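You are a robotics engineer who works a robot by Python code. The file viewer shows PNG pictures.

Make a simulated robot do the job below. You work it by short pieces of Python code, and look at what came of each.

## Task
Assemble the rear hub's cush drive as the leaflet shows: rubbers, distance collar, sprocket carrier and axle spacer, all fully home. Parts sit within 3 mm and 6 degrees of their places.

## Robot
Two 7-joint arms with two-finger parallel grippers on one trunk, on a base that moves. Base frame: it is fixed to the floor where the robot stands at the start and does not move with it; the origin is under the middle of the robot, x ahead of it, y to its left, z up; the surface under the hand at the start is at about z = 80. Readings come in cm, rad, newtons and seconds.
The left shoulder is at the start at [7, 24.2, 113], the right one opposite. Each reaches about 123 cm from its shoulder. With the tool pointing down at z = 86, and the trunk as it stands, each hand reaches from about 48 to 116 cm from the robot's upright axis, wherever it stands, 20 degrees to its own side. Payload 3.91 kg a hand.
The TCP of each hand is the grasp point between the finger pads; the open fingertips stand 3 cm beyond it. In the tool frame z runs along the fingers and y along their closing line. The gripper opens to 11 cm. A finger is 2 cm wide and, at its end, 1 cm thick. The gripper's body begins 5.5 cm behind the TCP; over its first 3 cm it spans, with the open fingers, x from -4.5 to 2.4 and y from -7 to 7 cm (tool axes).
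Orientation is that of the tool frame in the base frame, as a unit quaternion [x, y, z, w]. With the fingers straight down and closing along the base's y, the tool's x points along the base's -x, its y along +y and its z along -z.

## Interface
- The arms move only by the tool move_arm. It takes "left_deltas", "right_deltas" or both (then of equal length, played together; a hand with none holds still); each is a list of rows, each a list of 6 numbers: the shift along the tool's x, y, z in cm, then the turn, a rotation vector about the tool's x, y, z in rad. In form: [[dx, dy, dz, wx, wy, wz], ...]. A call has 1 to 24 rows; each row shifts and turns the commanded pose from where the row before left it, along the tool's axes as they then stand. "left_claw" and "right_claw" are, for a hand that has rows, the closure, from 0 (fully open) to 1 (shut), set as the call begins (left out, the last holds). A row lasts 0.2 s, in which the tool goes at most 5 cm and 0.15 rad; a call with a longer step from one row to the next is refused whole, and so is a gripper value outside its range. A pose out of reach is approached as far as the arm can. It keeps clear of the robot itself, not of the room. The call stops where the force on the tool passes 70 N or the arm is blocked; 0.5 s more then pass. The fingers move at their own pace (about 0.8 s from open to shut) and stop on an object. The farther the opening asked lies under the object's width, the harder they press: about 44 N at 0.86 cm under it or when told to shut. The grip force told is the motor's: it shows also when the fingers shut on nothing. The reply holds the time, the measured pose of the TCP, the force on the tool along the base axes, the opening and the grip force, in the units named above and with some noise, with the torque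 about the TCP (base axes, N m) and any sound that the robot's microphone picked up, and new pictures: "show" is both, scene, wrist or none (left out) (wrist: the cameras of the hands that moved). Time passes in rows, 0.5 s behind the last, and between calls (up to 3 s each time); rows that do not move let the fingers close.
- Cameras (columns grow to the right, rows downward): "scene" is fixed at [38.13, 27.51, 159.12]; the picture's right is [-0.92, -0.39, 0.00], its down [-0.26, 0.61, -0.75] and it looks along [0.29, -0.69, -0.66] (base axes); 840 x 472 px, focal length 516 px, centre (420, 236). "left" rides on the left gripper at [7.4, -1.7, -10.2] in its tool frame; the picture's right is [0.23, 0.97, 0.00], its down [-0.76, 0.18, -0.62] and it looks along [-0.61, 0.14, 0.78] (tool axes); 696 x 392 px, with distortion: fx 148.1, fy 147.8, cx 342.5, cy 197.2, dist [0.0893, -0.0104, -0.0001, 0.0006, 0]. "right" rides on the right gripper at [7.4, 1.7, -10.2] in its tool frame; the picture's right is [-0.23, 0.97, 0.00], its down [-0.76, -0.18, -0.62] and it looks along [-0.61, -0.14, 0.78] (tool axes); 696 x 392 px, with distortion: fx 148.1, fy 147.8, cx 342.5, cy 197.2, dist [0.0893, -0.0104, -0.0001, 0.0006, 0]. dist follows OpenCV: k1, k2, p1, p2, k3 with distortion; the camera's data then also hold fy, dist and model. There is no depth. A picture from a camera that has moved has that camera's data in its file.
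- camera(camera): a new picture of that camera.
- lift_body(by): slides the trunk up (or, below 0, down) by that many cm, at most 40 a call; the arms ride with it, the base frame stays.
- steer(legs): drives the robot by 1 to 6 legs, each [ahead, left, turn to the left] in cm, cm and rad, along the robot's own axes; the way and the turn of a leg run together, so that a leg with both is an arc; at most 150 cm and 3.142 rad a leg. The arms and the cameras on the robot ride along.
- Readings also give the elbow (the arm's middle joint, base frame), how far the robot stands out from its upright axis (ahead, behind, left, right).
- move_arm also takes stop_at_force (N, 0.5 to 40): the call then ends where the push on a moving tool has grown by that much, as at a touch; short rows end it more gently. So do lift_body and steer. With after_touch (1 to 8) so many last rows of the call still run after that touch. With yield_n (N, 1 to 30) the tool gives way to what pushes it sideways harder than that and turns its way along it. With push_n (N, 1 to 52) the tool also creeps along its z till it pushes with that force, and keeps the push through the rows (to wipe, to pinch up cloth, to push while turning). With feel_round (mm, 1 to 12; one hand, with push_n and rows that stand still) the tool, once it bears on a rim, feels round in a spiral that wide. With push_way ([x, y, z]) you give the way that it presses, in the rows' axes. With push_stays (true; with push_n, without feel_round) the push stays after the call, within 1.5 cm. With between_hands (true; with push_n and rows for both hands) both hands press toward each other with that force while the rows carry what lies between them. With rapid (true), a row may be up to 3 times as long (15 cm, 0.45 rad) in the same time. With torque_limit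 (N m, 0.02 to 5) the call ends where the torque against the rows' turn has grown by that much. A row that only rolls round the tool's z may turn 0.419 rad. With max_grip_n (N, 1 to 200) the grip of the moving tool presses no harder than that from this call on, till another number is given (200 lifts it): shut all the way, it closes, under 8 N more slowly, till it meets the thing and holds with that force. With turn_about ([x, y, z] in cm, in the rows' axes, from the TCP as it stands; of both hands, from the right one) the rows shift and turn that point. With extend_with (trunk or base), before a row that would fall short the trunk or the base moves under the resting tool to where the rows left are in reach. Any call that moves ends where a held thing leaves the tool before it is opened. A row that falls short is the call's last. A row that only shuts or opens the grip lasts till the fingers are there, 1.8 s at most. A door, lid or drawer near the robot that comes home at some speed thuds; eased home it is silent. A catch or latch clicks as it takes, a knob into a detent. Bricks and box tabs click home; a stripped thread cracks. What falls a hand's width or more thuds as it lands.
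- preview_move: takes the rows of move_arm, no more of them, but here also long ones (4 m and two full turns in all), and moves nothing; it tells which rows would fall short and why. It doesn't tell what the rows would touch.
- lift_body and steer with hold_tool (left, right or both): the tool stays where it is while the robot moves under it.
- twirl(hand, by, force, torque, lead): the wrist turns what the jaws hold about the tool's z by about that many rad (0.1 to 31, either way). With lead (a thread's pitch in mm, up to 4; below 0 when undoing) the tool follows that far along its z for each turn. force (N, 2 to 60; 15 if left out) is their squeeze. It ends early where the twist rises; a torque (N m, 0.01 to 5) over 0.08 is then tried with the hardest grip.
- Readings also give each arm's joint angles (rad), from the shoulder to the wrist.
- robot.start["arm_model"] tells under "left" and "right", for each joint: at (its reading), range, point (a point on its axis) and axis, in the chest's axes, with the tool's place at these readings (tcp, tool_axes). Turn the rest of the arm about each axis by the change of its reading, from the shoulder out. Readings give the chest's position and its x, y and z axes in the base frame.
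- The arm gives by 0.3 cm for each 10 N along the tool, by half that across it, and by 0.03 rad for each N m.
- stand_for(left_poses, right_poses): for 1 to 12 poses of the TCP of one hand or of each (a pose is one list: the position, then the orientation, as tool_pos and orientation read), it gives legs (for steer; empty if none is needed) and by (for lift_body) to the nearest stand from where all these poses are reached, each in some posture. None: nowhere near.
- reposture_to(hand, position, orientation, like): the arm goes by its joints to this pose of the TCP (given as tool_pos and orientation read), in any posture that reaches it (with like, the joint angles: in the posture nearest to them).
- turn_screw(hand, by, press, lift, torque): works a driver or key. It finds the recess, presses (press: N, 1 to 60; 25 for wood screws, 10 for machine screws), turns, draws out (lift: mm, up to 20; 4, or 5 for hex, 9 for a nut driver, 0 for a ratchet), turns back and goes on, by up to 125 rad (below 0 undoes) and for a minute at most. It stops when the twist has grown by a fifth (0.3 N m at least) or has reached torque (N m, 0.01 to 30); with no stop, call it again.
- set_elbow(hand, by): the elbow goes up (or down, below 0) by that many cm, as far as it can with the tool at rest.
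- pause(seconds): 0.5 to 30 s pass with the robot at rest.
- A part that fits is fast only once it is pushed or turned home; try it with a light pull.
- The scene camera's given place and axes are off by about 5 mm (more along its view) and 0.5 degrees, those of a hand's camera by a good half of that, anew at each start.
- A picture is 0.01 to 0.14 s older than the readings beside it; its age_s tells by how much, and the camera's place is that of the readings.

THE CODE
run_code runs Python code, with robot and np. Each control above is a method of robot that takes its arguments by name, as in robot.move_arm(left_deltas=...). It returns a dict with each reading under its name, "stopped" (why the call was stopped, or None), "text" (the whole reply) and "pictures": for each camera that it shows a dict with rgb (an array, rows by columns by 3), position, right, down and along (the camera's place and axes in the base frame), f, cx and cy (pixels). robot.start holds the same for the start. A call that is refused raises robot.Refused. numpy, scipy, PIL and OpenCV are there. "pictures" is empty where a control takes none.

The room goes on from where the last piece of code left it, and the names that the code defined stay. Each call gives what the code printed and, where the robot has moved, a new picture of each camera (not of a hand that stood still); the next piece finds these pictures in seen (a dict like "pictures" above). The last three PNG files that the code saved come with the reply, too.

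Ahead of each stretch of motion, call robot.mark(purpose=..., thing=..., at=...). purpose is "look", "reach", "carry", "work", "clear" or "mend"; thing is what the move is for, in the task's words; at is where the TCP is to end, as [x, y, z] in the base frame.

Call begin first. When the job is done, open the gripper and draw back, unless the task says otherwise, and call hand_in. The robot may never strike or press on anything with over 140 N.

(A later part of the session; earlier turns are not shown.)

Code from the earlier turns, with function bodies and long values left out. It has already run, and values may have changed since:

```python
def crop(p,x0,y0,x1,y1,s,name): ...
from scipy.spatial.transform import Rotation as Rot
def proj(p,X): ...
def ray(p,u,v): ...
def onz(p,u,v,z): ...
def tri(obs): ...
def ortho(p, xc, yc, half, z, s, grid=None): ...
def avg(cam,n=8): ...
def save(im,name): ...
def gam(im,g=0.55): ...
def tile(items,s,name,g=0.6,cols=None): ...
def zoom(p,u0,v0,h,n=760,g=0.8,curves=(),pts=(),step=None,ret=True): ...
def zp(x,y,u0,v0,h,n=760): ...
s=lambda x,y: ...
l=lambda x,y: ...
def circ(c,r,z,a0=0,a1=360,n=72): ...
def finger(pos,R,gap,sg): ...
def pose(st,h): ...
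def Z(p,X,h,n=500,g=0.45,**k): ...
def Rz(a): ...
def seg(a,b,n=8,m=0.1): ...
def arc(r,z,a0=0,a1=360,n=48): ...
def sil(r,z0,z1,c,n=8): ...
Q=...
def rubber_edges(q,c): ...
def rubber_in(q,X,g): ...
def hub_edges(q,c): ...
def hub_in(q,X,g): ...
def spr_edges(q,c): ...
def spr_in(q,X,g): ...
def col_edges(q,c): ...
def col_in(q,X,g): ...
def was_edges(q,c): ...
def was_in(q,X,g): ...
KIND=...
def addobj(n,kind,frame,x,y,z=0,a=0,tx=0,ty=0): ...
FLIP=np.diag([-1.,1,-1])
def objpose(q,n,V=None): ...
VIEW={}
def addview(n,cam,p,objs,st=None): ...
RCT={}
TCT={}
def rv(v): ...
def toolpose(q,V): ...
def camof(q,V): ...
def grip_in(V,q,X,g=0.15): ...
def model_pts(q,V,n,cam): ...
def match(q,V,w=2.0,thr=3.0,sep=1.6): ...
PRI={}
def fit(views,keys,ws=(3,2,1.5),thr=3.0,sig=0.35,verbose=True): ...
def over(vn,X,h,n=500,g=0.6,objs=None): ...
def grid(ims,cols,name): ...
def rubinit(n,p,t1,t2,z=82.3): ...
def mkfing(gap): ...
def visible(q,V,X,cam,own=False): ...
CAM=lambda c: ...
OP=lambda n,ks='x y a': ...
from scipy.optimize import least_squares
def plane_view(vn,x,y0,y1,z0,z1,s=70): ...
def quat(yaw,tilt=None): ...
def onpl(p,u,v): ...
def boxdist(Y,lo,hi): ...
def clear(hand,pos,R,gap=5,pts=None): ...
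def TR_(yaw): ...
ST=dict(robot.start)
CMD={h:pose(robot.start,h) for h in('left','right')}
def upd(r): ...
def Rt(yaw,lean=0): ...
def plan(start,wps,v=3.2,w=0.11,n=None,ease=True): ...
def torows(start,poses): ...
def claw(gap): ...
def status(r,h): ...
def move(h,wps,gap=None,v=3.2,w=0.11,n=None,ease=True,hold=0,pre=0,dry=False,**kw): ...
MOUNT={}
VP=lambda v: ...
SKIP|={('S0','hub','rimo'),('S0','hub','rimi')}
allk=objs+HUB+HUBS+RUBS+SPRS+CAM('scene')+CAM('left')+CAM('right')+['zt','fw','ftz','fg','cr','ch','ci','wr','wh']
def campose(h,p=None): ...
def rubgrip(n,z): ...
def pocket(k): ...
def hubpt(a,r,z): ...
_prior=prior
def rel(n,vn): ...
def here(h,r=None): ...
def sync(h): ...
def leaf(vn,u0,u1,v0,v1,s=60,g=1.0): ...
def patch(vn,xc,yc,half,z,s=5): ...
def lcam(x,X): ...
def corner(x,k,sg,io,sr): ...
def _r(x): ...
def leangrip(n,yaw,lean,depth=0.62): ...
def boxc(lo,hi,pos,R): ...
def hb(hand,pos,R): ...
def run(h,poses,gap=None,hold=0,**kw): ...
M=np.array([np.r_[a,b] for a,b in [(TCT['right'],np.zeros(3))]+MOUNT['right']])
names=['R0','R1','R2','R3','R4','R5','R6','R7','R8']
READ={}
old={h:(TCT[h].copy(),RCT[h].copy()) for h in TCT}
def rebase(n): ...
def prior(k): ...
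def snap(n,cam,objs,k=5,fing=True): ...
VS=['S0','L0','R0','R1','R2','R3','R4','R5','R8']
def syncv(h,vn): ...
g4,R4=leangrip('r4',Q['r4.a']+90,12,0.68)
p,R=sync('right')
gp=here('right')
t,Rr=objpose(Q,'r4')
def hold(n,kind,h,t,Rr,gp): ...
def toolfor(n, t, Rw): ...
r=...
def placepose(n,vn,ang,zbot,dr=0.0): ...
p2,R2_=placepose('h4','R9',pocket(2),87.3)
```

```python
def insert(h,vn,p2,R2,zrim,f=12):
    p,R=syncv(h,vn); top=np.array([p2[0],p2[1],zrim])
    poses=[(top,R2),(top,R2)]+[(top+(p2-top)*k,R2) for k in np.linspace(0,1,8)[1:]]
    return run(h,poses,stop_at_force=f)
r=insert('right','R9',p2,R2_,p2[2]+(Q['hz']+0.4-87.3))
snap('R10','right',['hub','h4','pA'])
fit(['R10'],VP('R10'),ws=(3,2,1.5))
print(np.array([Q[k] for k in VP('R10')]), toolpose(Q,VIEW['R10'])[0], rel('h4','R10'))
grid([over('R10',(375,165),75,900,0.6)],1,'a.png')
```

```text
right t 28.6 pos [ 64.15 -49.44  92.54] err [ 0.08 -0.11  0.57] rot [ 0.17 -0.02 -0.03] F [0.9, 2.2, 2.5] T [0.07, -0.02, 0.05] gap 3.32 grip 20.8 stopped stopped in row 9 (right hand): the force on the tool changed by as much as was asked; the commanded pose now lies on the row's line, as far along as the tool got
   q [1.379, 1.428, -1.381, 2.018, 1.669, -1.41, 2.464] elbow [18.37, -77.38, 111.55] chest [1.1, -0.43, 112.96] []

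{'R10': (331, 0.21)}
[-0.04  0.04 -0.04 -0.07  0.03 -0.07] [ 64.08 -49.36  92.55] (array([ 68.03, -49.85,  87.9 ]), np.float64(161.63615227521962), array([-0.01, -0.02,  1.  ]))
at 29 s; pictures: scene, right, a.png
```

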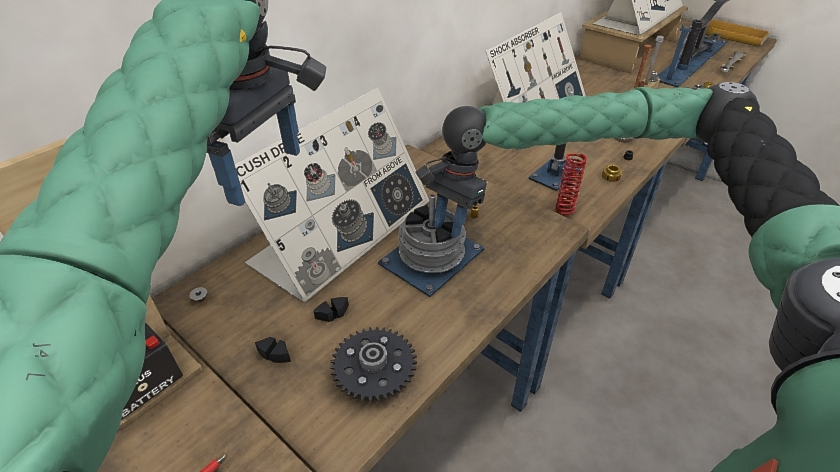

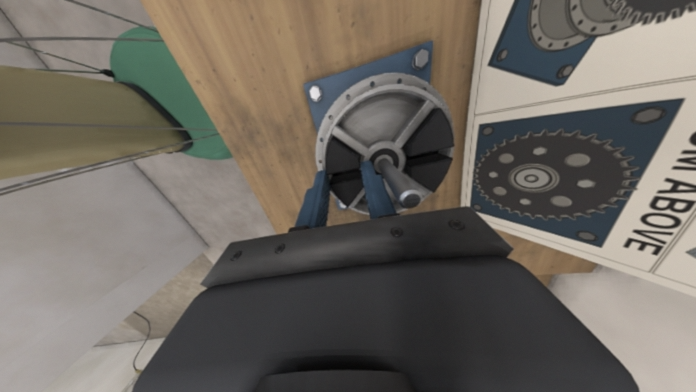

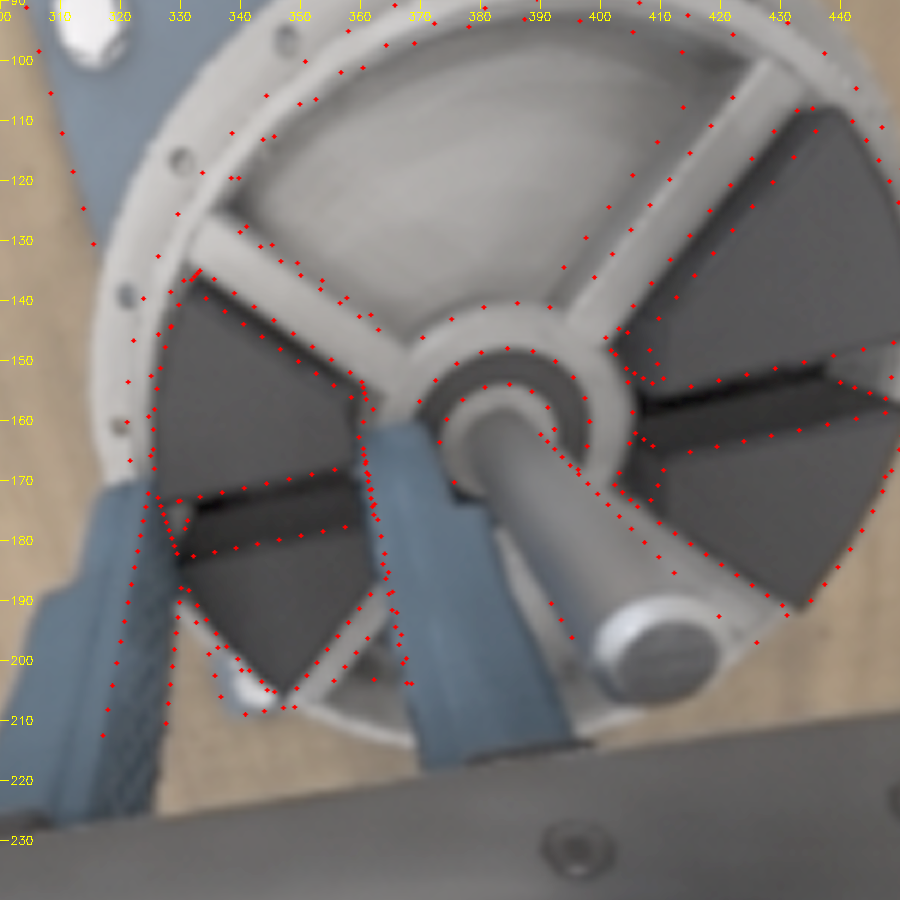

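```python
robot.mark(purpose='work',thing='cush rubber',at=[64.1,-49.35,92.4])
p,R=syncv('right','R10')
r=move('right',[(p+[0,0,-1.7],R)],gap=0,n=7,ease=False,hold=2,stop_at_force=40,max_grip_n=44)
print(r.get('right_mean force'))
snap('R11','right',['hub','h4','pA'])
fit(['R11'],VP('R11'),ws=(3,2,1.5))
print(np.array([Q[k] for k in VP('R11')]), toolpose(Q,VIEW['R11'])[0], rel('h4','R11'))
grid([over('R11',(375,165),75,900,0.6)],1,'a.png')
```

```text
right t 30.9 pos [ 64.17 -49.47  92.54] err [ 0.09 -0.11  1.69] rot [0.74 0.26 0.07] F [-2.5, 4.7, 2.1] T [0.07, 0.05, -0.06] gap 3.28 grip 42.7 stopped stopped in row 9 (right hand): the force on the tool changed by as much as was asked; the commanded pose now lies on the row's line, as far along as the tool got
   q [1.368, 1.426, -1.37, 2.011, 1.681, -1.408, 2.459] elbow [18.2, -77.3, 111.4] chest [1.09, -0.4, 112.99] []
t: 30.9
left_tool_pos: [77.59, -15.46, 124.22]
left_orientation: [-0.001, 1.0, 0.001, -0.001]
left_contact_force: [0.6, 0.9, 0.2]
left_mean force: [-0.19, -0.08, 0.34]
left_wrist_torque: [0.02, -0.06, -0.01]
left_finger_gap: 10.98
left_gripper_force: 0.0
left_joint angles: [1.894, 0.166, -1.429, 1.36, -1.299, 1.817, -1.892]
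left_elbow: [57.94, 29.63, 130.62]
right_tool_pos: [64.17, -49.47, 92.54]
right_orientation: [0.805, 0.583, 0.087, -0.068]
right_contact_force: [-2.5, 4.7, 2.1]
right_mean force: [-1.1, 3.15, 42.89]
right_wrist_torque: [0.07, 0.05, -0.06]
right_finger_gap: 3.28
right_gripper_force: 42.7
right_joint angles: [1.368, 1.426, -1.37, 2.011, 1.681, -1.408, 2.459]
right_elbow: [18.2, -77.3, 111.4]
right joints allow a turn about the tool's z of: [0.524, -5.411]
trunk travel left (down, up): [-57.6, 36.4]
robot x, y, heading: [0.12, -0.02, -0.001]
stands out: [83.3, 27.0, 37.5, 86.1]
chest position: [1.09, -0.4, 112.99]
chest axes: [[1.0, 0.0, -0.0082], [0.0001, 1.0, 0.004], [0.0082, -0.004, 1.0]]
stopped in row 9 (right hand): the force on the tool changed by as much as was asked; the commanded pose now lies on the row's line, as far along as the tool got
[-1.1, 3.15, 42.89]

{'R11': (329, 0.26)}
[-0.12  0.01 -0.06 -0.05  0.04 -0.13] [ 64.11 -49.4   92.55] (array([ 68.04, -49.83,  87.88]), np.float64(161.56106655242792), array([-0.01, -0.03,  1.  ]))
at 31 s; pictures: scene, a.png
```

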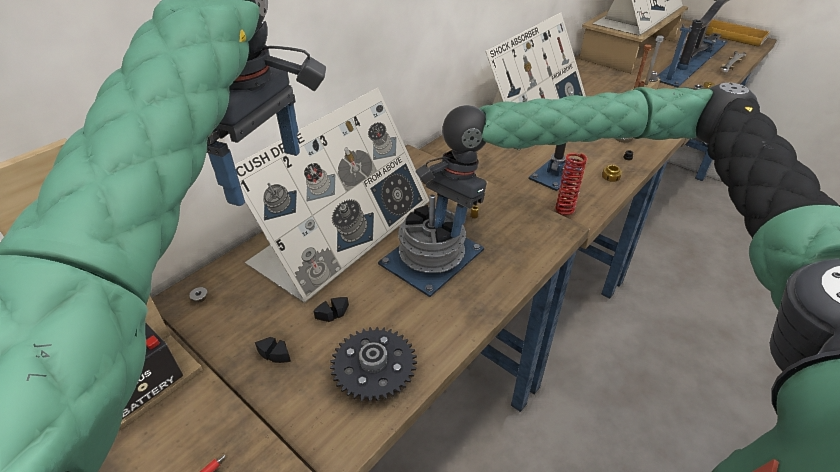

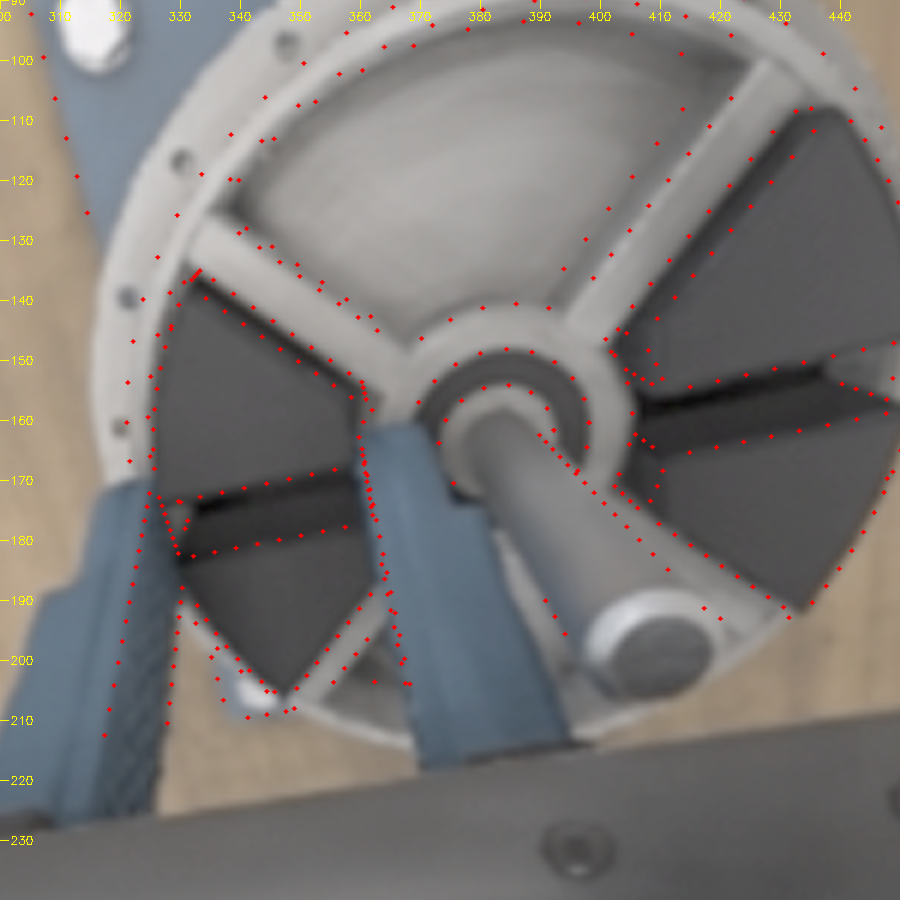

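```python
wait=np.array([58.5,-75.,97.])
robot.mark(purpose='clear',thing='cush rubber',at=[float(a) for a in wait])
p,R=syncv('right','R11'); out=Rz(pocket(2))@[1,0,0]
r=move('right',[(p+out*0.15+[0,0,0.05],R)],gap=3.9,n=1,ease=False,hold=2)
p,R=CMD['right']
wps=[(p+[0,0,1.9]+out*0.05,R),(p+[0,0,4]+out*1.0+[0,-1,0],Rt(-105,11)),(np.array([59.5,-60,98]),Rt(-70,5)),(wait,Rt(-18))]
r=move('right',wps,v=2.8,w=0.12)
addobj('pC','rub','world',Q['hx'],Q['hy'],87.9,pocket(2))
snap('R12','right',['hub','pA','pC','col']); addview('S4','scene',avg('scene'),['hub','pA','pC'])
fit(['R12','S4'],VP('R12')+OP('pC','x y z a')+OP('pA','x y z a'),ws=(3,2,1.5))
grid([over('R12','hub',70,800,0.6),over('S4',(432,222),35,800,0.5,objs=['pA','pC'])],2,'a.png')
```

```text
right t 31.7 pos [ 64.   -49.51  92.62] err [ 0.04 -0.16  0.02] rot [-0.23 -0.34  0.26] F [-6.1, 1.4, 0.8] T [-0.01, 0.01, -0.01] gap 3.81 grip 0.1 stopped None
   q [1.367, 1.431, -1.37, 2.018, 1.674, -1.407, 2.457] elbow [18.5, -77.23, 111.51] chest [0.92, -0.46, 112.95] []
right t 35.4 pos [ 58.88 -75.06  96.97] err [ 0.38 -0.06 -0.03] rot [-0.26 -0.19  0.39] F [-0.4, 1.1, 1.4] T [0.01, 0.0, 0.01] gap 3.87 grip 0.0 stopped None
   q [1.325, 1.623, -1.264, 1.778, 1.583, -1.616, 0.464] elbow [8.15, -78.35, 113.63] chest [0.88, -0.58, 112.94] []
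pC.x=67.84(0.01)  pC.y=-49.88(0.03)  pC.z=87.88(0.01)  pC.a=160.76(0.37)  pA.x=67.91(0.01)  pA.y=-49.77(0.02)  pA.z=87.85(0.01)  pA.a=-18.28(0.26)
{'R12': (343, 0.29), 'S4': (308, 0.13)}
at 35 s; pictures: scene, right, a.png
```

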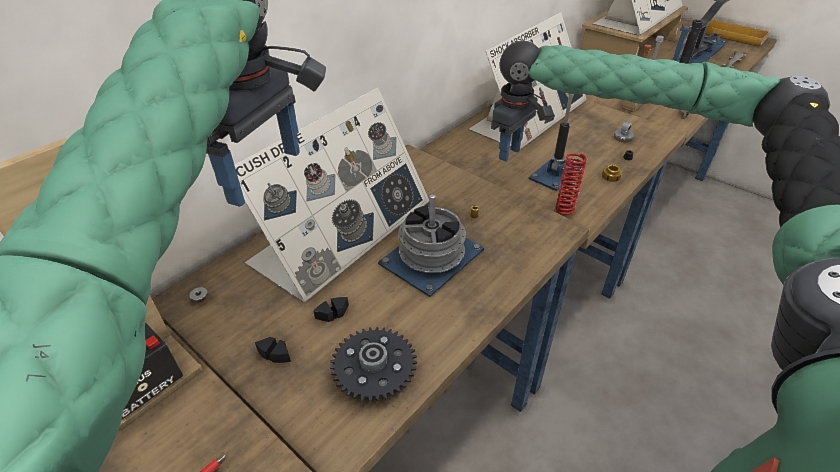

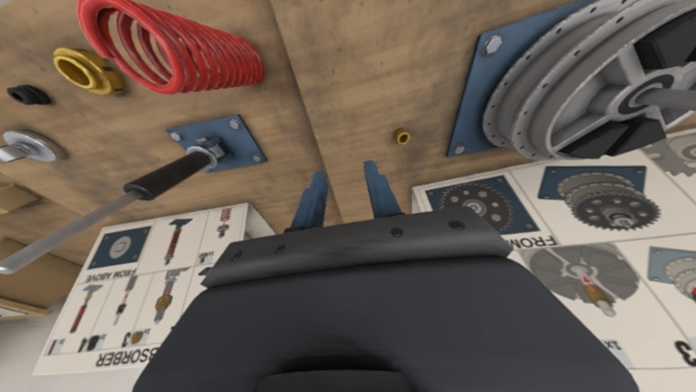

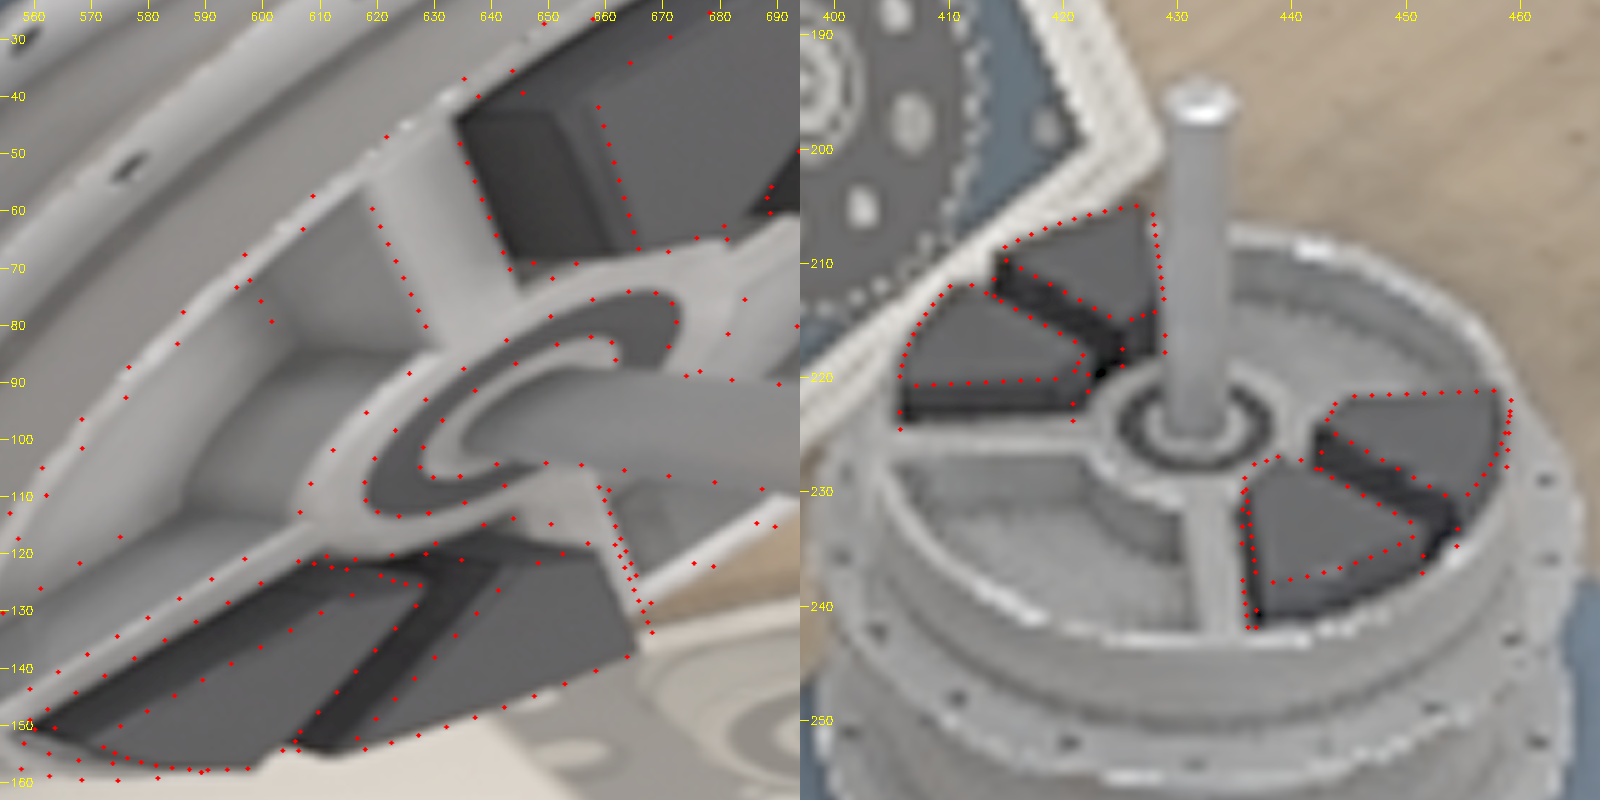

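```python
Q['hf']=87.6
sync('left')
g1=rubgrip('r1',4.85); Rg=Rt(Q['r1.a']-90); print(g1)
wps=[(g1+[0,0,4.2],Rg)]
move('left',wps,dry=True)
robot.mark(purpose='reach',thing='cush rubber',at=[float(a) for a in g1])
r=move('left',wps,gap=5.0,v=3.5)
snap('L1','left',['hub','r1','r2','spr','pA','pC'])
grid([over('L1','r1',50,700,0.5),over('L1','r2',50,700,0.5)],2,'a.png')
```

```text
[ 85.08 -14.7   84.87]
14 rows; max 2.9893720887480755 0.0034962328673146673 leaflet 8.4
every row is in reach
left t 38.9 pos [ 85.05 -14.67  89.23] err [-0.03  0.03  0.16] rot [ 0.11  0.   -0.02] F [-0.7, -0.5, 0.3] T [-0.02, 0.0, -0.01] gap 5.04 grip 0.1 stopped None
   q [1.602, 0.173, -1.693, 1.337, -1.52, 1.456, -1.937] elbow [60.88, 30.19, 114.47] chest [0.92, -0.57, 112.92] []
at 39 s; pictures: scene, left, a.png
```

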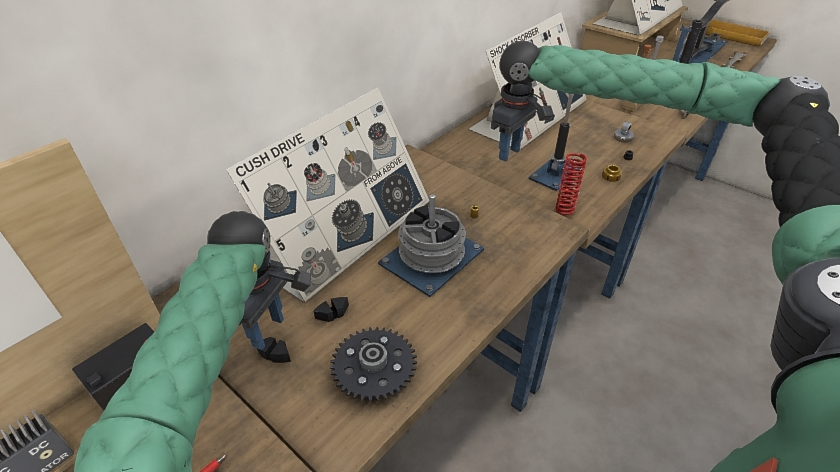

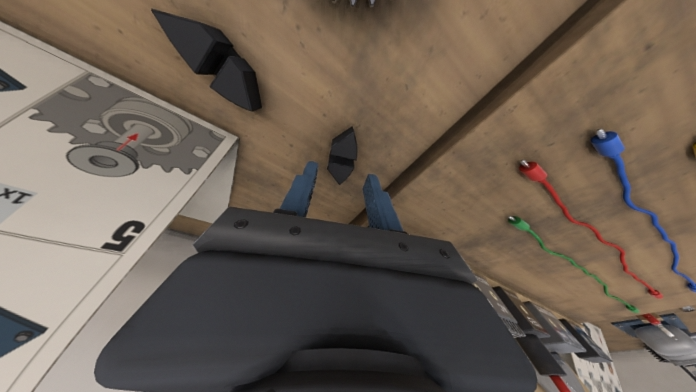

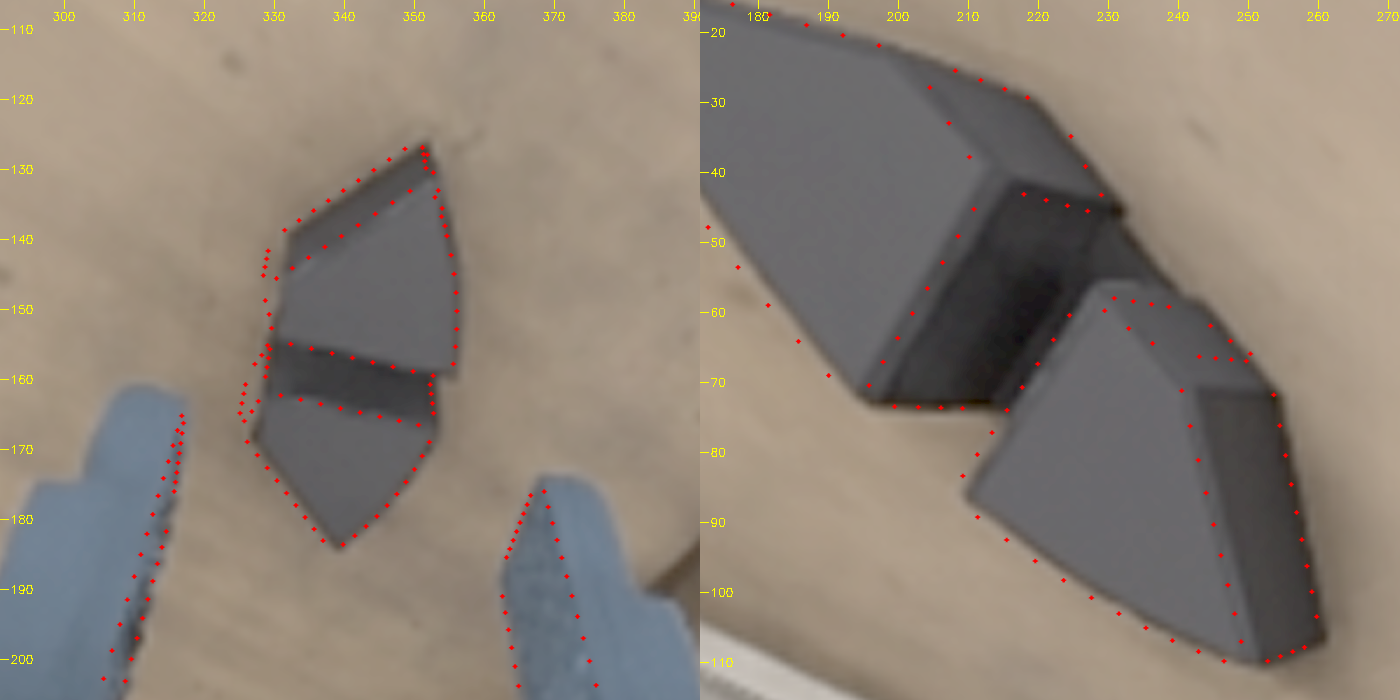

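```python
fit(['S0','L0','L1'],CAM('left')+VP('L0')+VP('L1')+OP('r1')+OP('r2'),ws=(3,2,1.5))
print(np.array([Q[k] for k in VP('L1')]))
g1=rubgrip('r1',4.85); Rg=Rt(Q['r1.a']-90); print(g1)
syncv('left','L1')
r=move('left',[(g1,Rg)],v=1.8)
p,R=sync('left'); print('off',R.T@(g1-p))
r=move('left',[(g1,Rg)],gap=0,n=1,ease=False,hold=3,max_grip_n=22)
gp=here('left'); print(gp[0])
hold('h1','rub','left',*objpose(Q,'r1'),gp)
if 2.9<r['left_finger_gap']<3.6:
    aB=pocket(1); sync('left'); p0=CMD['left'][0]
    hp,hR=toolfor('h1',hubpt(aB,0.15,Q['hz']+0.8),Rz(aB)); print(hp)
    robot.mark(purpose='carry',thing='cush rubber',at=[float(a) for a in hp-[0,0,2.2]])
    outB=Rz(aB)@[1,0,0]
    wps=[(p0+[0,0,4],Rg),(np.array([80,-20,95.]),Rt(-2)),(np.array([73,-35,97.5]),Rt(-13)),(hp+outB*2.5+[0,0,1.8],hR),(hp,hR)]
    move('left',wps,v=3.0,dry=True)
    r=move('left',wps,v=3.0)
    snap('L2','left',['hub','h1','pA','pC'])
    grid([over('L2',(325,160),85,900,0.6)],1,'a.png')
```

```text
left0=0.42(0.02)  left1=0.03(0.02)  left2=-0.27(0.02)  left3=0.19(0.07)  left4=0.13(0.09)  left5=0.01(0.06)  r1.x=85.22(0.02)  r1.y=-18.54(0.01)  r1.a=92.37(0.22)  r2.x=77.05(0.01)  r2.y=-24.85(0.01)  r2.a=-38.02(0.15)
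{'S0': (840, 0.1), 'L0': (427, 0.11), 'L1': (192, 0.19)}
[ 0.04 -0.1  -0.03 -0.03  0.02  0.02]
[ 85.06 -14.7   84.87]
left t 40.2 pos [ 84.95 -14.62  84.87] err [-0.11  0.08 -0.  ] rot [0.11 0.   0.15] F [-0.6, -0.1, 0.0] T [-0.01, -0.04, 0.0] gap 5.04 grip 0.1 stopped None
   q [1.56, 0.168, -1.716, 1.33, -1.553, 1.417, -1.936] elbow [60.89, 29.62, 111.62] chest [0.93, -0.57, 112.92] []
off [-0.09 -0.07  0.  ]
left t 41.5 pos [ 85.02 -14.61  84.87] err [-0.04  0.09 -0.  ] rot [ 0.   -0.   -0.31] F [1.6, -0.8, -0.8] T [0.01, 0.04, -0.01] gap 3.31 grip 21.0 stopped None
   q [1.559, 0.169, -1.714, 1.328, -1.552, 1.415, -1.948] elbow [61.09, 29.65, 111.64] chest [0.92, -0.57, 112.92] []
[ 85.1  -14.6   84.86]
h1 [-0.03 -3.93 -4.84] [ 0.09  0.   90.34]
[ 69.35 -45.94  94.92]
17 rows; max 3.33231106794203 0.032513883159843826 leaflet 7.4
every row is in reach
left t 45.4 pos [ 69.46 -45.8   95.06] err [0.11 0.14 0.14] rot [-0.18 -0.21  0.02] F [-0.5, 0.0, -1.0] T [-0.01, -0.01, -0.02] gap 3.29 grip 21.4 stopped None
   q [1.646, -0.318, -1.63, 1.105, -1.478, 1.515, -2.049] elbow [57.14, 3.95, 116.99] chest [0.89, -0.91, 113.13] []
at 45 s; pictures: scene, left, a.png
```

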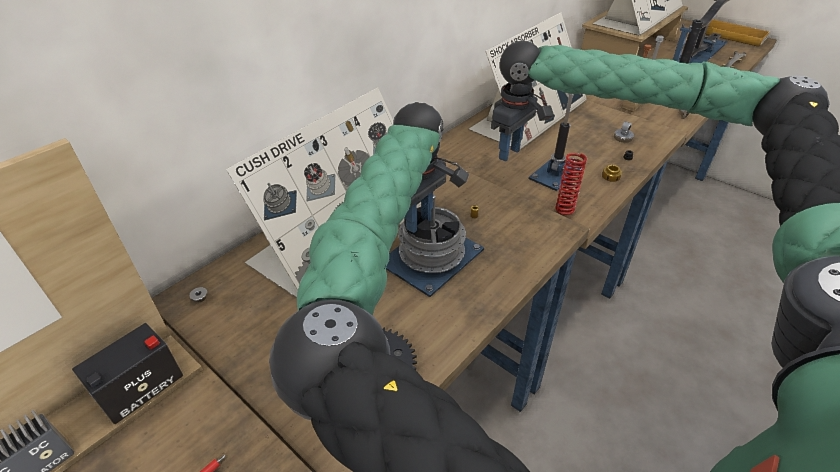

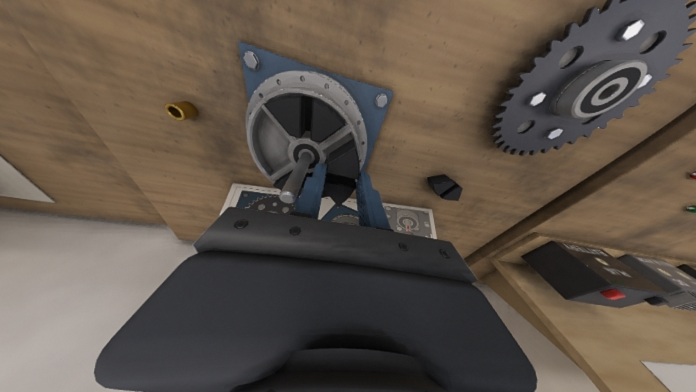

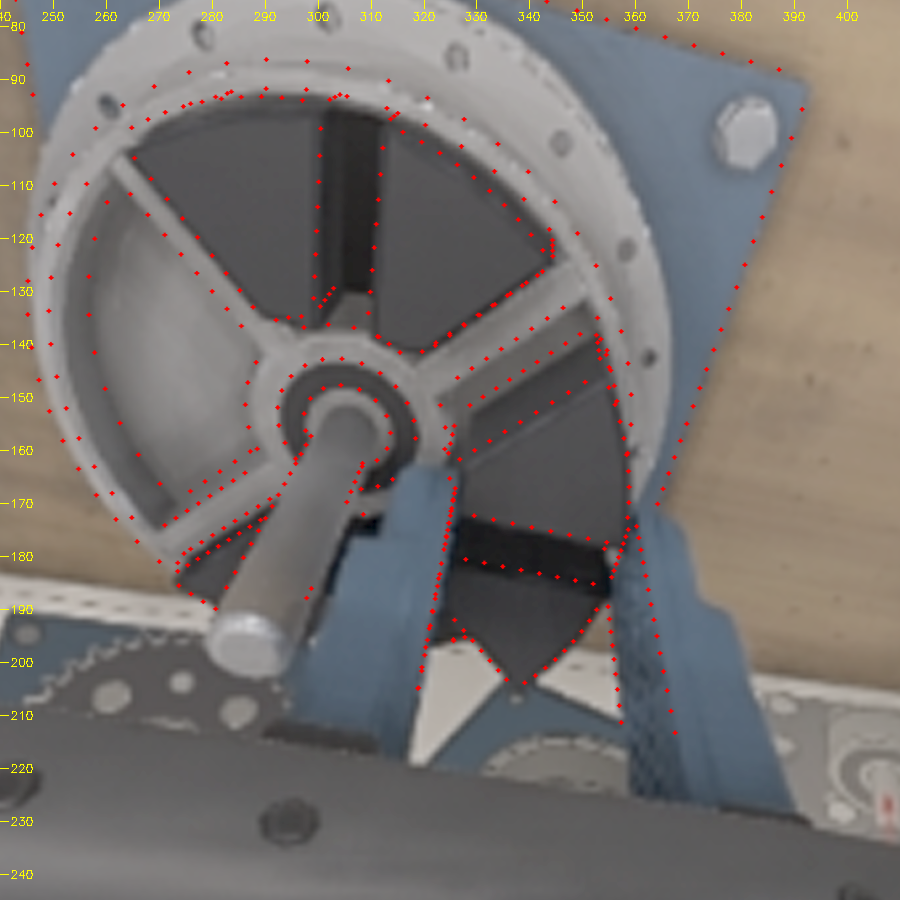

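```python
PRI.update({'h1.z':(Q['h1.z'],0.05),'h1.tx':(0,0.4),'h1.ty':(0,0.8)})
VIEW['L2']['objs']+=['spr','r2','col']
fit(['L2'],VP('L2')+OP('h1','x y z a'),ws=(3,2))
fit(['S0','L0','L1','L2'],CAM('left')+VP('L0')+VP('L1')+VP('L2')+OP('r1')+OP('r2')+OP('spr')+OP('h1','x y z a tx ty'),ws=(2,1.5))
print(np.array([Q[k] for k in VP('L2')]), rel('h1','L2'))
p2,R2_=placepose('h1','L2',pocket(1),87.3)
grid([over('L2',(325,160),70,900,0.6),over('L2','spr',110,900,0.6)],2,'a.png')
```

```text
h1.x=0.03(0.03)  h1.y=-3.85(0.01)  h1.z=-4.85(0.03)  h1.a=89.83(0.27)
{'L2': (645, 0.29)}
left0=0.41(0.02)  left1=0.03(0.02)  left2=-0.28(0.02)  left3=0.21(0.05)  left4=0.16(0.06)  left5=0.01(0.05)  r1.x=85.22(0.02)  r1.y=-18.54(0.01)  r1.a=92.43(0.22)  r2.x=77.05(0.01)  r2.y=-24.87(0.01)  r2.a=-37.94(0.14)  spr.x=66.50(0.01)  spr.y=-18.59(0.01)  spr.a=1.88(0.10)  h1.x=0.05(0.04)  h1.y=-3.85(0.01)  h1.z=-4.84(0.03)  h1.a=89.81(0.27)  h1.tx=0.10(0.34)  h1.ty=-0.47(0.43)
{'S0': (840, 0.1), 'L0': (427, 0.14), 'L1': (192, 0.2), 'L2': (639, 0.28)}
[-0.08 -0.01  0.06 -0.04  0.04 -0.03] (array([ 68.19, -49.53,  90.25]), np.float64(71.23059237635748), array([-0.01,  0.01,  1.  ]))
shift [-0.2  -0.27 -2.94] turn 0.56
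at 45 s; pictures: a.png
```

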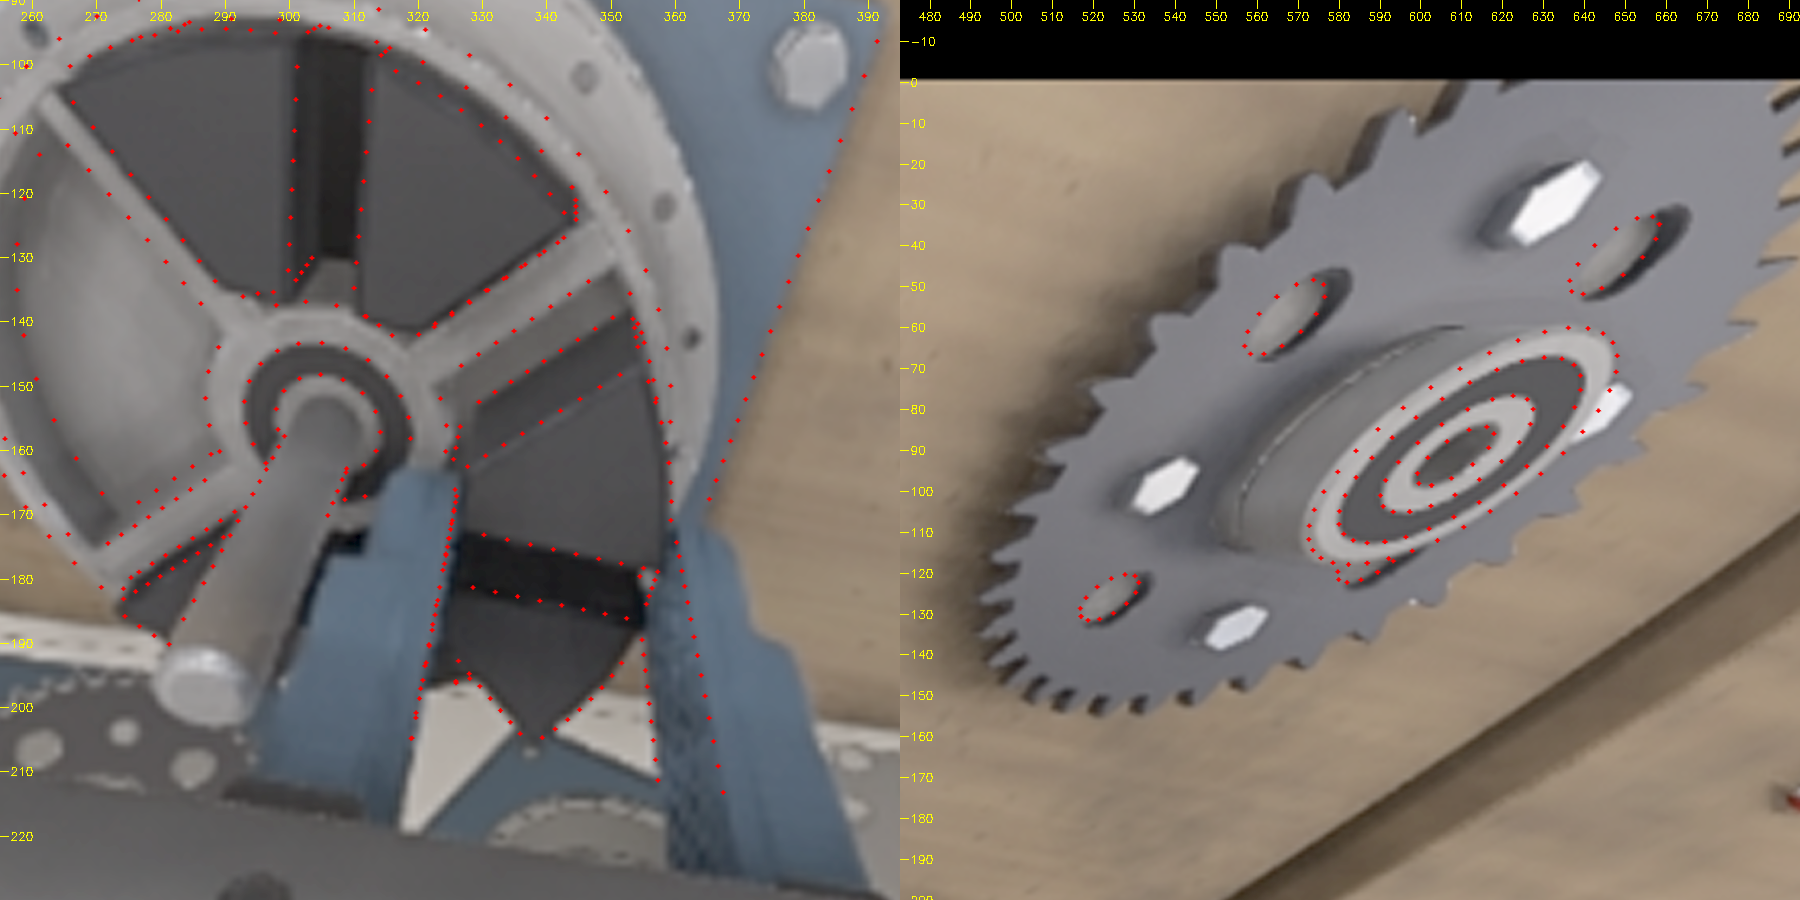

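```python
p2,R2_=placepose('h1','L2',pocket(1),87.15,dr=0.04)
r=insert('left','L2',p2,R2_,p2[2]+(Q['hz']+0.45-87.15),f=15)
snap('L3','left',['hub','h1','pA','pC'])
fit(['L3'],VP('L3'),ws=(3,2,1.5))
print(np.array([Q[k] for k in VP('L3')]), toolpose(Q,VIEW['L3'])[0], rel('h1','L3'))
grid([over('L3',(320,160),75,900,0.6)],1,'a.png')
```

```text
shift [-0.19 -0.23 -3.09] turn 0.56
left t 48.0 pos [ 69.03 -46.23  92.7 ] err [-0.13 -0.16  0.71] rot [ 0.15 -0.01 -0.04] F [1.1, 1.3, 3.0] T [0.04, -0.02, 0.0] gap 3.29 grip 21.1 stopped stopped in row 9 (left hand): the force on the tool changed by as much as was asked; the commanded pose now lies on the row's line, as far along as the tool got
   q [1.621, -0.326, -1.651, 1.096, -1.492, 1.496, -2.039] elbow [56.65, 3.39, 115.34] chest [0.86, -0.86, 113.12] []

{'L3': (338, 0.23)}
[ 0.    0.05 -0.07 -0.09  0.15 -0.14] [ 69.16 -46.16  92.61] (array([ 68.01, -49.86,  87.78]), np.float64(71.63774310434727), array([-0.01,  0.01,  1.  ]))
at 48 s; pictures: scene, left, a.png
```

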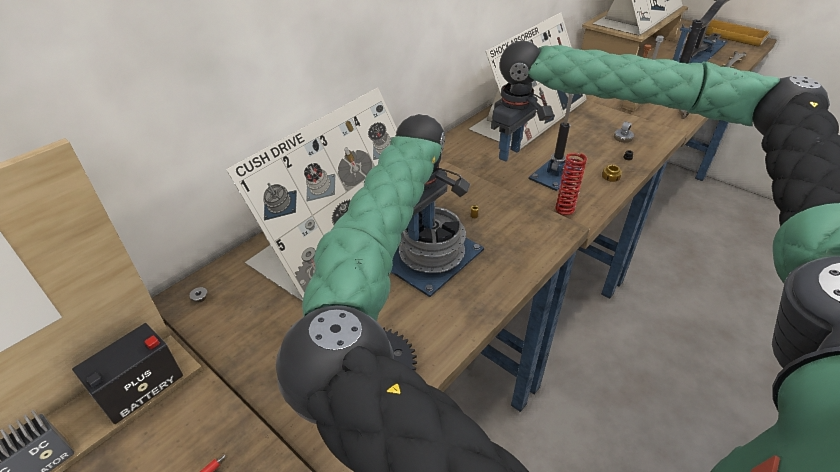

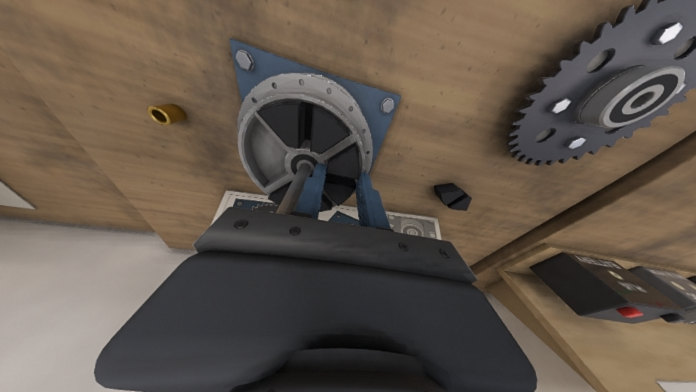

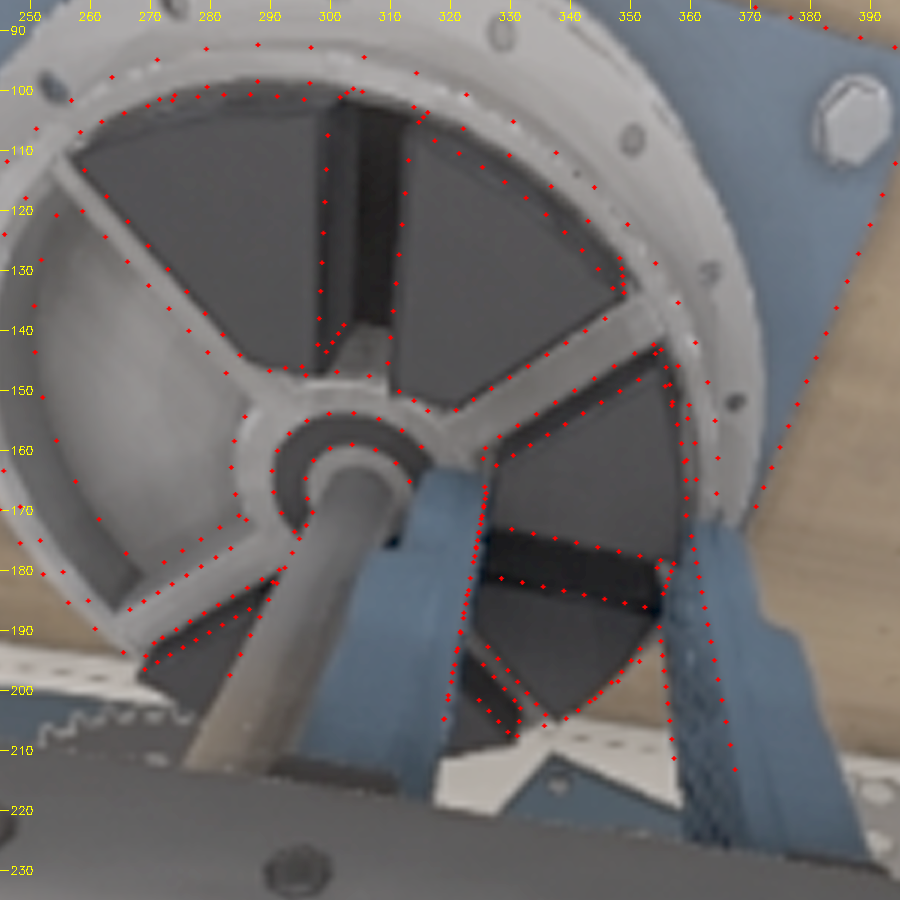

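```python
p,R=syncv('left','L3'); out=Rz(pocket(1))@[1,0,0]
g2=rubgrip('r2',4.8); Rg=Rt(Q['r2.a']+90); print(g2)
dD=hubpt(pocket(3),3.9,92.6)
print(robot.preview_move(left_deltas=torows((p,R),[(p+[0,0,5],R),(g2+[0,0,8],Rg),(g2,Rg),(g2+[0,0,16],Rg),(dD+[0,0,9],Rt(-18.2)),(dD,Rt(-18.2))]))['text'])
robot.mark(purpose='clear',thing='cush rubber',at=[float(a) for a in p+[0,0,2]])
r=move('left',[(p+out*0.17+[0,0,0.05],R)],gap=3.72,n=1,ease=False,hold=2)
p,R=CMD['left']
robot.mark(purpose='reach',thing='cush rubber',at=[float(a) for a in g2])
wps=[(p+[0,0,1.9]+out*0.03,R),(p+[0,0,3.6]+out*1.5,Rt(-15)),(np.array([75,-34,96]),Rt(20)),(g2+[0,0,4],Rg)]
print([min(clear('left',*a).values()) for a in plan(CMD['left'],wps,2.8,0.12)])
r=move('left',wps,v=2.8,w=0.12)
addobj('pB','rub','world',Q['hx'],Q['hy'],87.85,pocket(1))
snap('L4','left',['hub','r2','pA','pC','pB','was'])
fit(['L4'],VP('L4'),ws=(3,2,1.5)); print(np.array([Q[k] for k in VP('L4')]))
grid([over('L4','r2',50,700,0.5),over('L4','was',25,700,0.8)],2,'a.png')
```

```text
[ 80.09 -27.23  84.82]
left hand would fall short: row 5, 6 (row 5: joint 2 at its end (1 is at the shoulder); short by 5.6 cm and 0.227 rad; no clear posture reaches the last pose from here; it does with the base 0.0 cm ahead and -10.0 to the left; it does with the tool turned by [-0.244, 0.087, 0.0] rad about the base axes; with extend_with the robot looks for a place from which the rows are in reach)
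left t 48.7 pos [ 69.13 -46.22  92.56] err [-0.08 -0.22 -0.1 ] rot [ 0.14 -0.02  0.11] F [0.6, 2.4, 0.2] T [0.05, 0.02, -0.03] gap 3.69 grip 0.1 stopped None
   q [1.621, -0.325, -1.651, 1.098, -1.492, 1.496, -2.039] elbow [56.78, 3.47, 115.51] chest [0.89, -0.87, 113.12] []
[np.float64(14.1), np.float64(15.1), np.float64(15.5), np.float64(14.8), np.float64(14.1), np.float64(13.3), np.float64(12.5), np.float64(11.7), np.float64(10.7), np.float64(9.5), np.float64(7.9), np.float64(6.3), np.float64(5.0), np.float64(4.6)]
left t 51.9 pos [ 80.09 -27.34  88.86] err [ 0.   -0.11  0.04] rot [0.11 0.31 0.15] F [-0.3, 0.6, -0.4] T [0.0, -0.04, 0.02] gap 3.68 grip 0.1 stopped None
   q [1.606, -0.021, -1.71, 1.257, -1.496, 1.442, -0.958] elbow [60.91, 19.42, 114.42] chest [1.0, -0.82, 113.22] []

{'L4': (90, 0.13)}
[-0.04 -0.06 -0.08 -0.01 -0.    0.04]
at 52 s; pictures: scene, left, a.png
```

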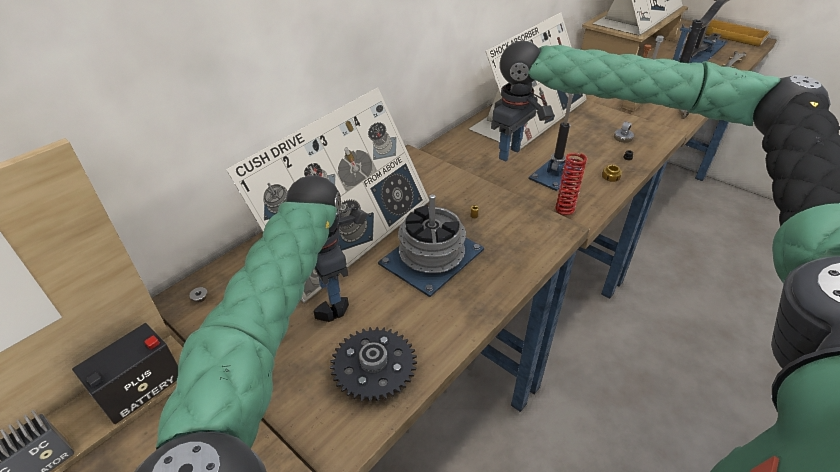

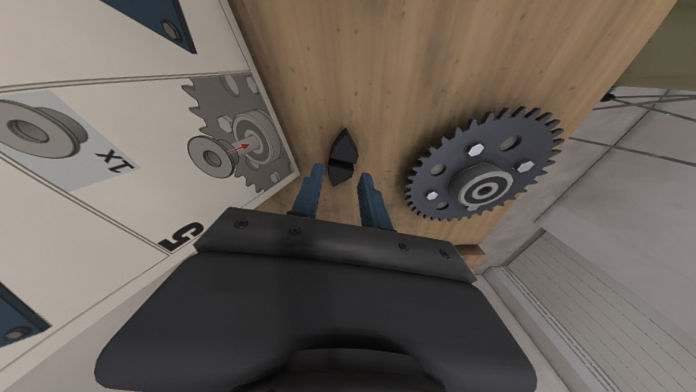

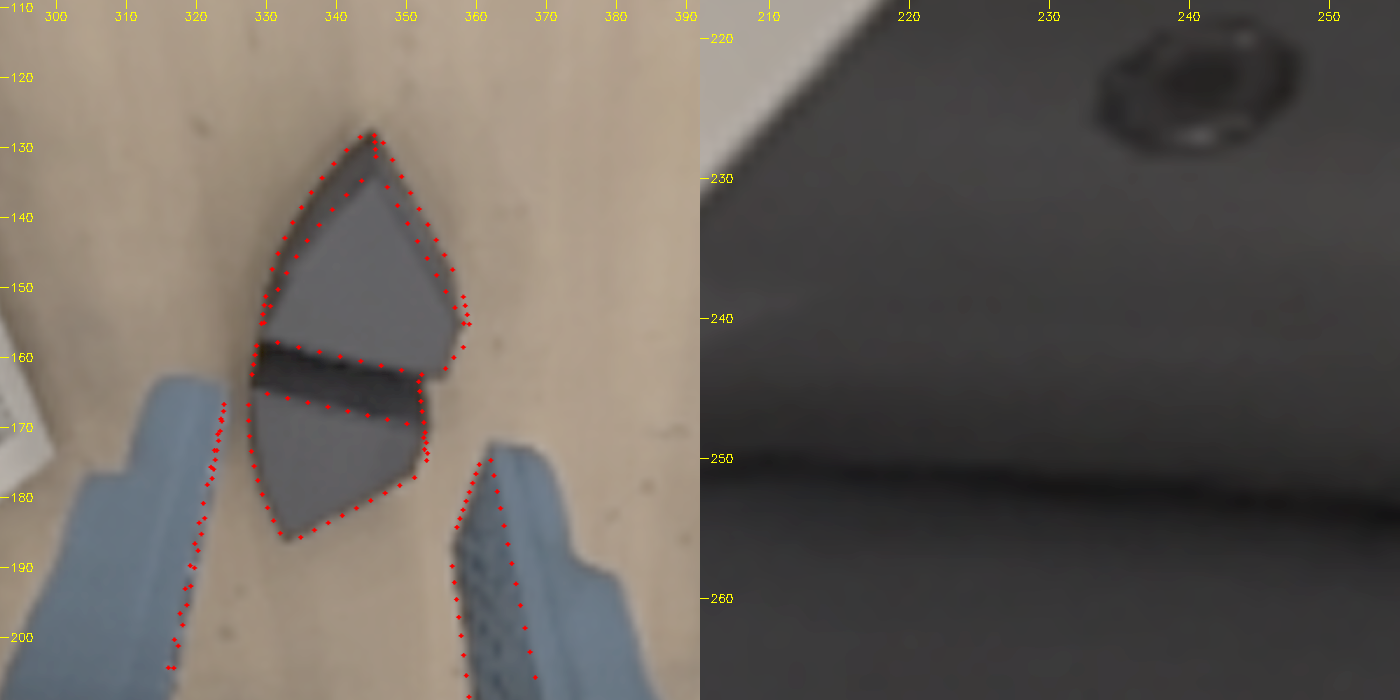

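```python
print(robot.stand_for(left_poses=[[float(a) for a in list(hubpt(pocket(3),r_,z))+list(Rot.from_matrix(Rt(-18.2)).as_quat())] for r_,z in((3.9,92.6),(7,101))]+[[107.2,-20.3,83.5]+[float(a) for a in Rot.from_matrix(Rt(-18.2)).as_quat()]]))
fit(['S0','L1','L4'],VP('L1')+VP('L4')+OP('r2'),ws=(1.5,))
g2=rubgrip('r2',4.75); Rg=Rt(Q['r2.a']+90); print(g2)
syncv('left','L4')
r=move('left',[(g2,Rg)],v=1.6,gap=5.0)
p,R=sync('left'); print('off',R.T@(g2-p))
r=move('left',[(g2,Rg)],gap=0,n=1,ease=False,hold=3,max_grip_n=22)
gp=here('left'); print(gp[0])
hold('h2','rub','left',*objpose(Q,'r2'),gp)
if 2.9<r['left_finger_gap']<3.6:
    aD=pocket(3); sync('left'); p0=CMD['left'][0]
    hp,hR=toolfor('h2',hubpt(aD,0.15,Q['hz']+0.8),Rz(aD)); print(hp)
    robot.mark(purpose='carry',thing='cush rubber',at=[float(a) for a in hp-[0,0,2.2]])
    wps=[(p0+[-0.3,0,4],Rg),(np.array([73,-30,96.]),Rt(25)),(np.array([67,-35,101.]),Rt(0))]
    r=move('left',wps,v=3.0,w=0.12)
```

```text
{'stopped': None, 'text': 'legs: [[22.5, -15.0, 0.0]]\nby: 0.0', 'legs': [[22.5, -15.0, 0.0]], 'by': 0.0, 'pictures': {}}
r2.x=77.06(0.01)  r2.y=-24.84(0.01)  r2.a=-38.20(0.14)
{'S0': (840, 0.1), 'L1': (192, 0.18), 'L4': (90, 0.14)}
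[ 80.08 -27.21  84.77]
left t 53.3 pos [ 80.1  -27.1   84.83] err [0.02 0.11 0.06] rot [-0.   -0.26 -0.01] F [-0.7, -0.3, 0.3] T [-0.02, 0.02, -0.01] gap 5.0 grip 0.0 stopped None
   q [1.567, -0.019, -1.737, 1.257, -1.532, 1.401, -0.963] elbow [60.99, 19.62, 112.17] chest [1.0, -0.81, 113.22] []
off [ 0.04 -0.02  0.  ]
left t 54.3 pos [ 80.08 -27.07  84.83] err [-0.    0.14  0.06] rot [-0.05  0.36 -0.11] F [-0.5, -0.3, -0.3] T [-0.05, 0.02, 0.02] gap 3.32 grip 13.9 stopped None
   q [1.566, -0.019, -1.735, 1.25, -1.524, 1.407, -0.972] elbow [61.04, 19.74, 112.12] chest [0.99, -0.81, 113.22] []
[ 80.1  -27.07  84.83]
h2 [-0.11  3.75 -4.83] [ -0.25  -0.24 -89.91]
[ 66.91 -53.57  94.89]
left t 57.1 pos [ 66.79 -35.08 101.21] err [-0.21 -0.08  0.21] rot [ 0.23 -0.11  0.23] F [-0.9, -0.1, -0.4] T [0.0, 0.03, -0.01] gap 3.32 grip 21.4 stopped None
   q [1.714, -0.096, -1.585, 1.431, -1.435, 1.56, -1.609] elbow [60.06, 15.3, 120.96] chest [0.95, -0.86, 113.22] []
at 57 s; pictures: scene, left
```

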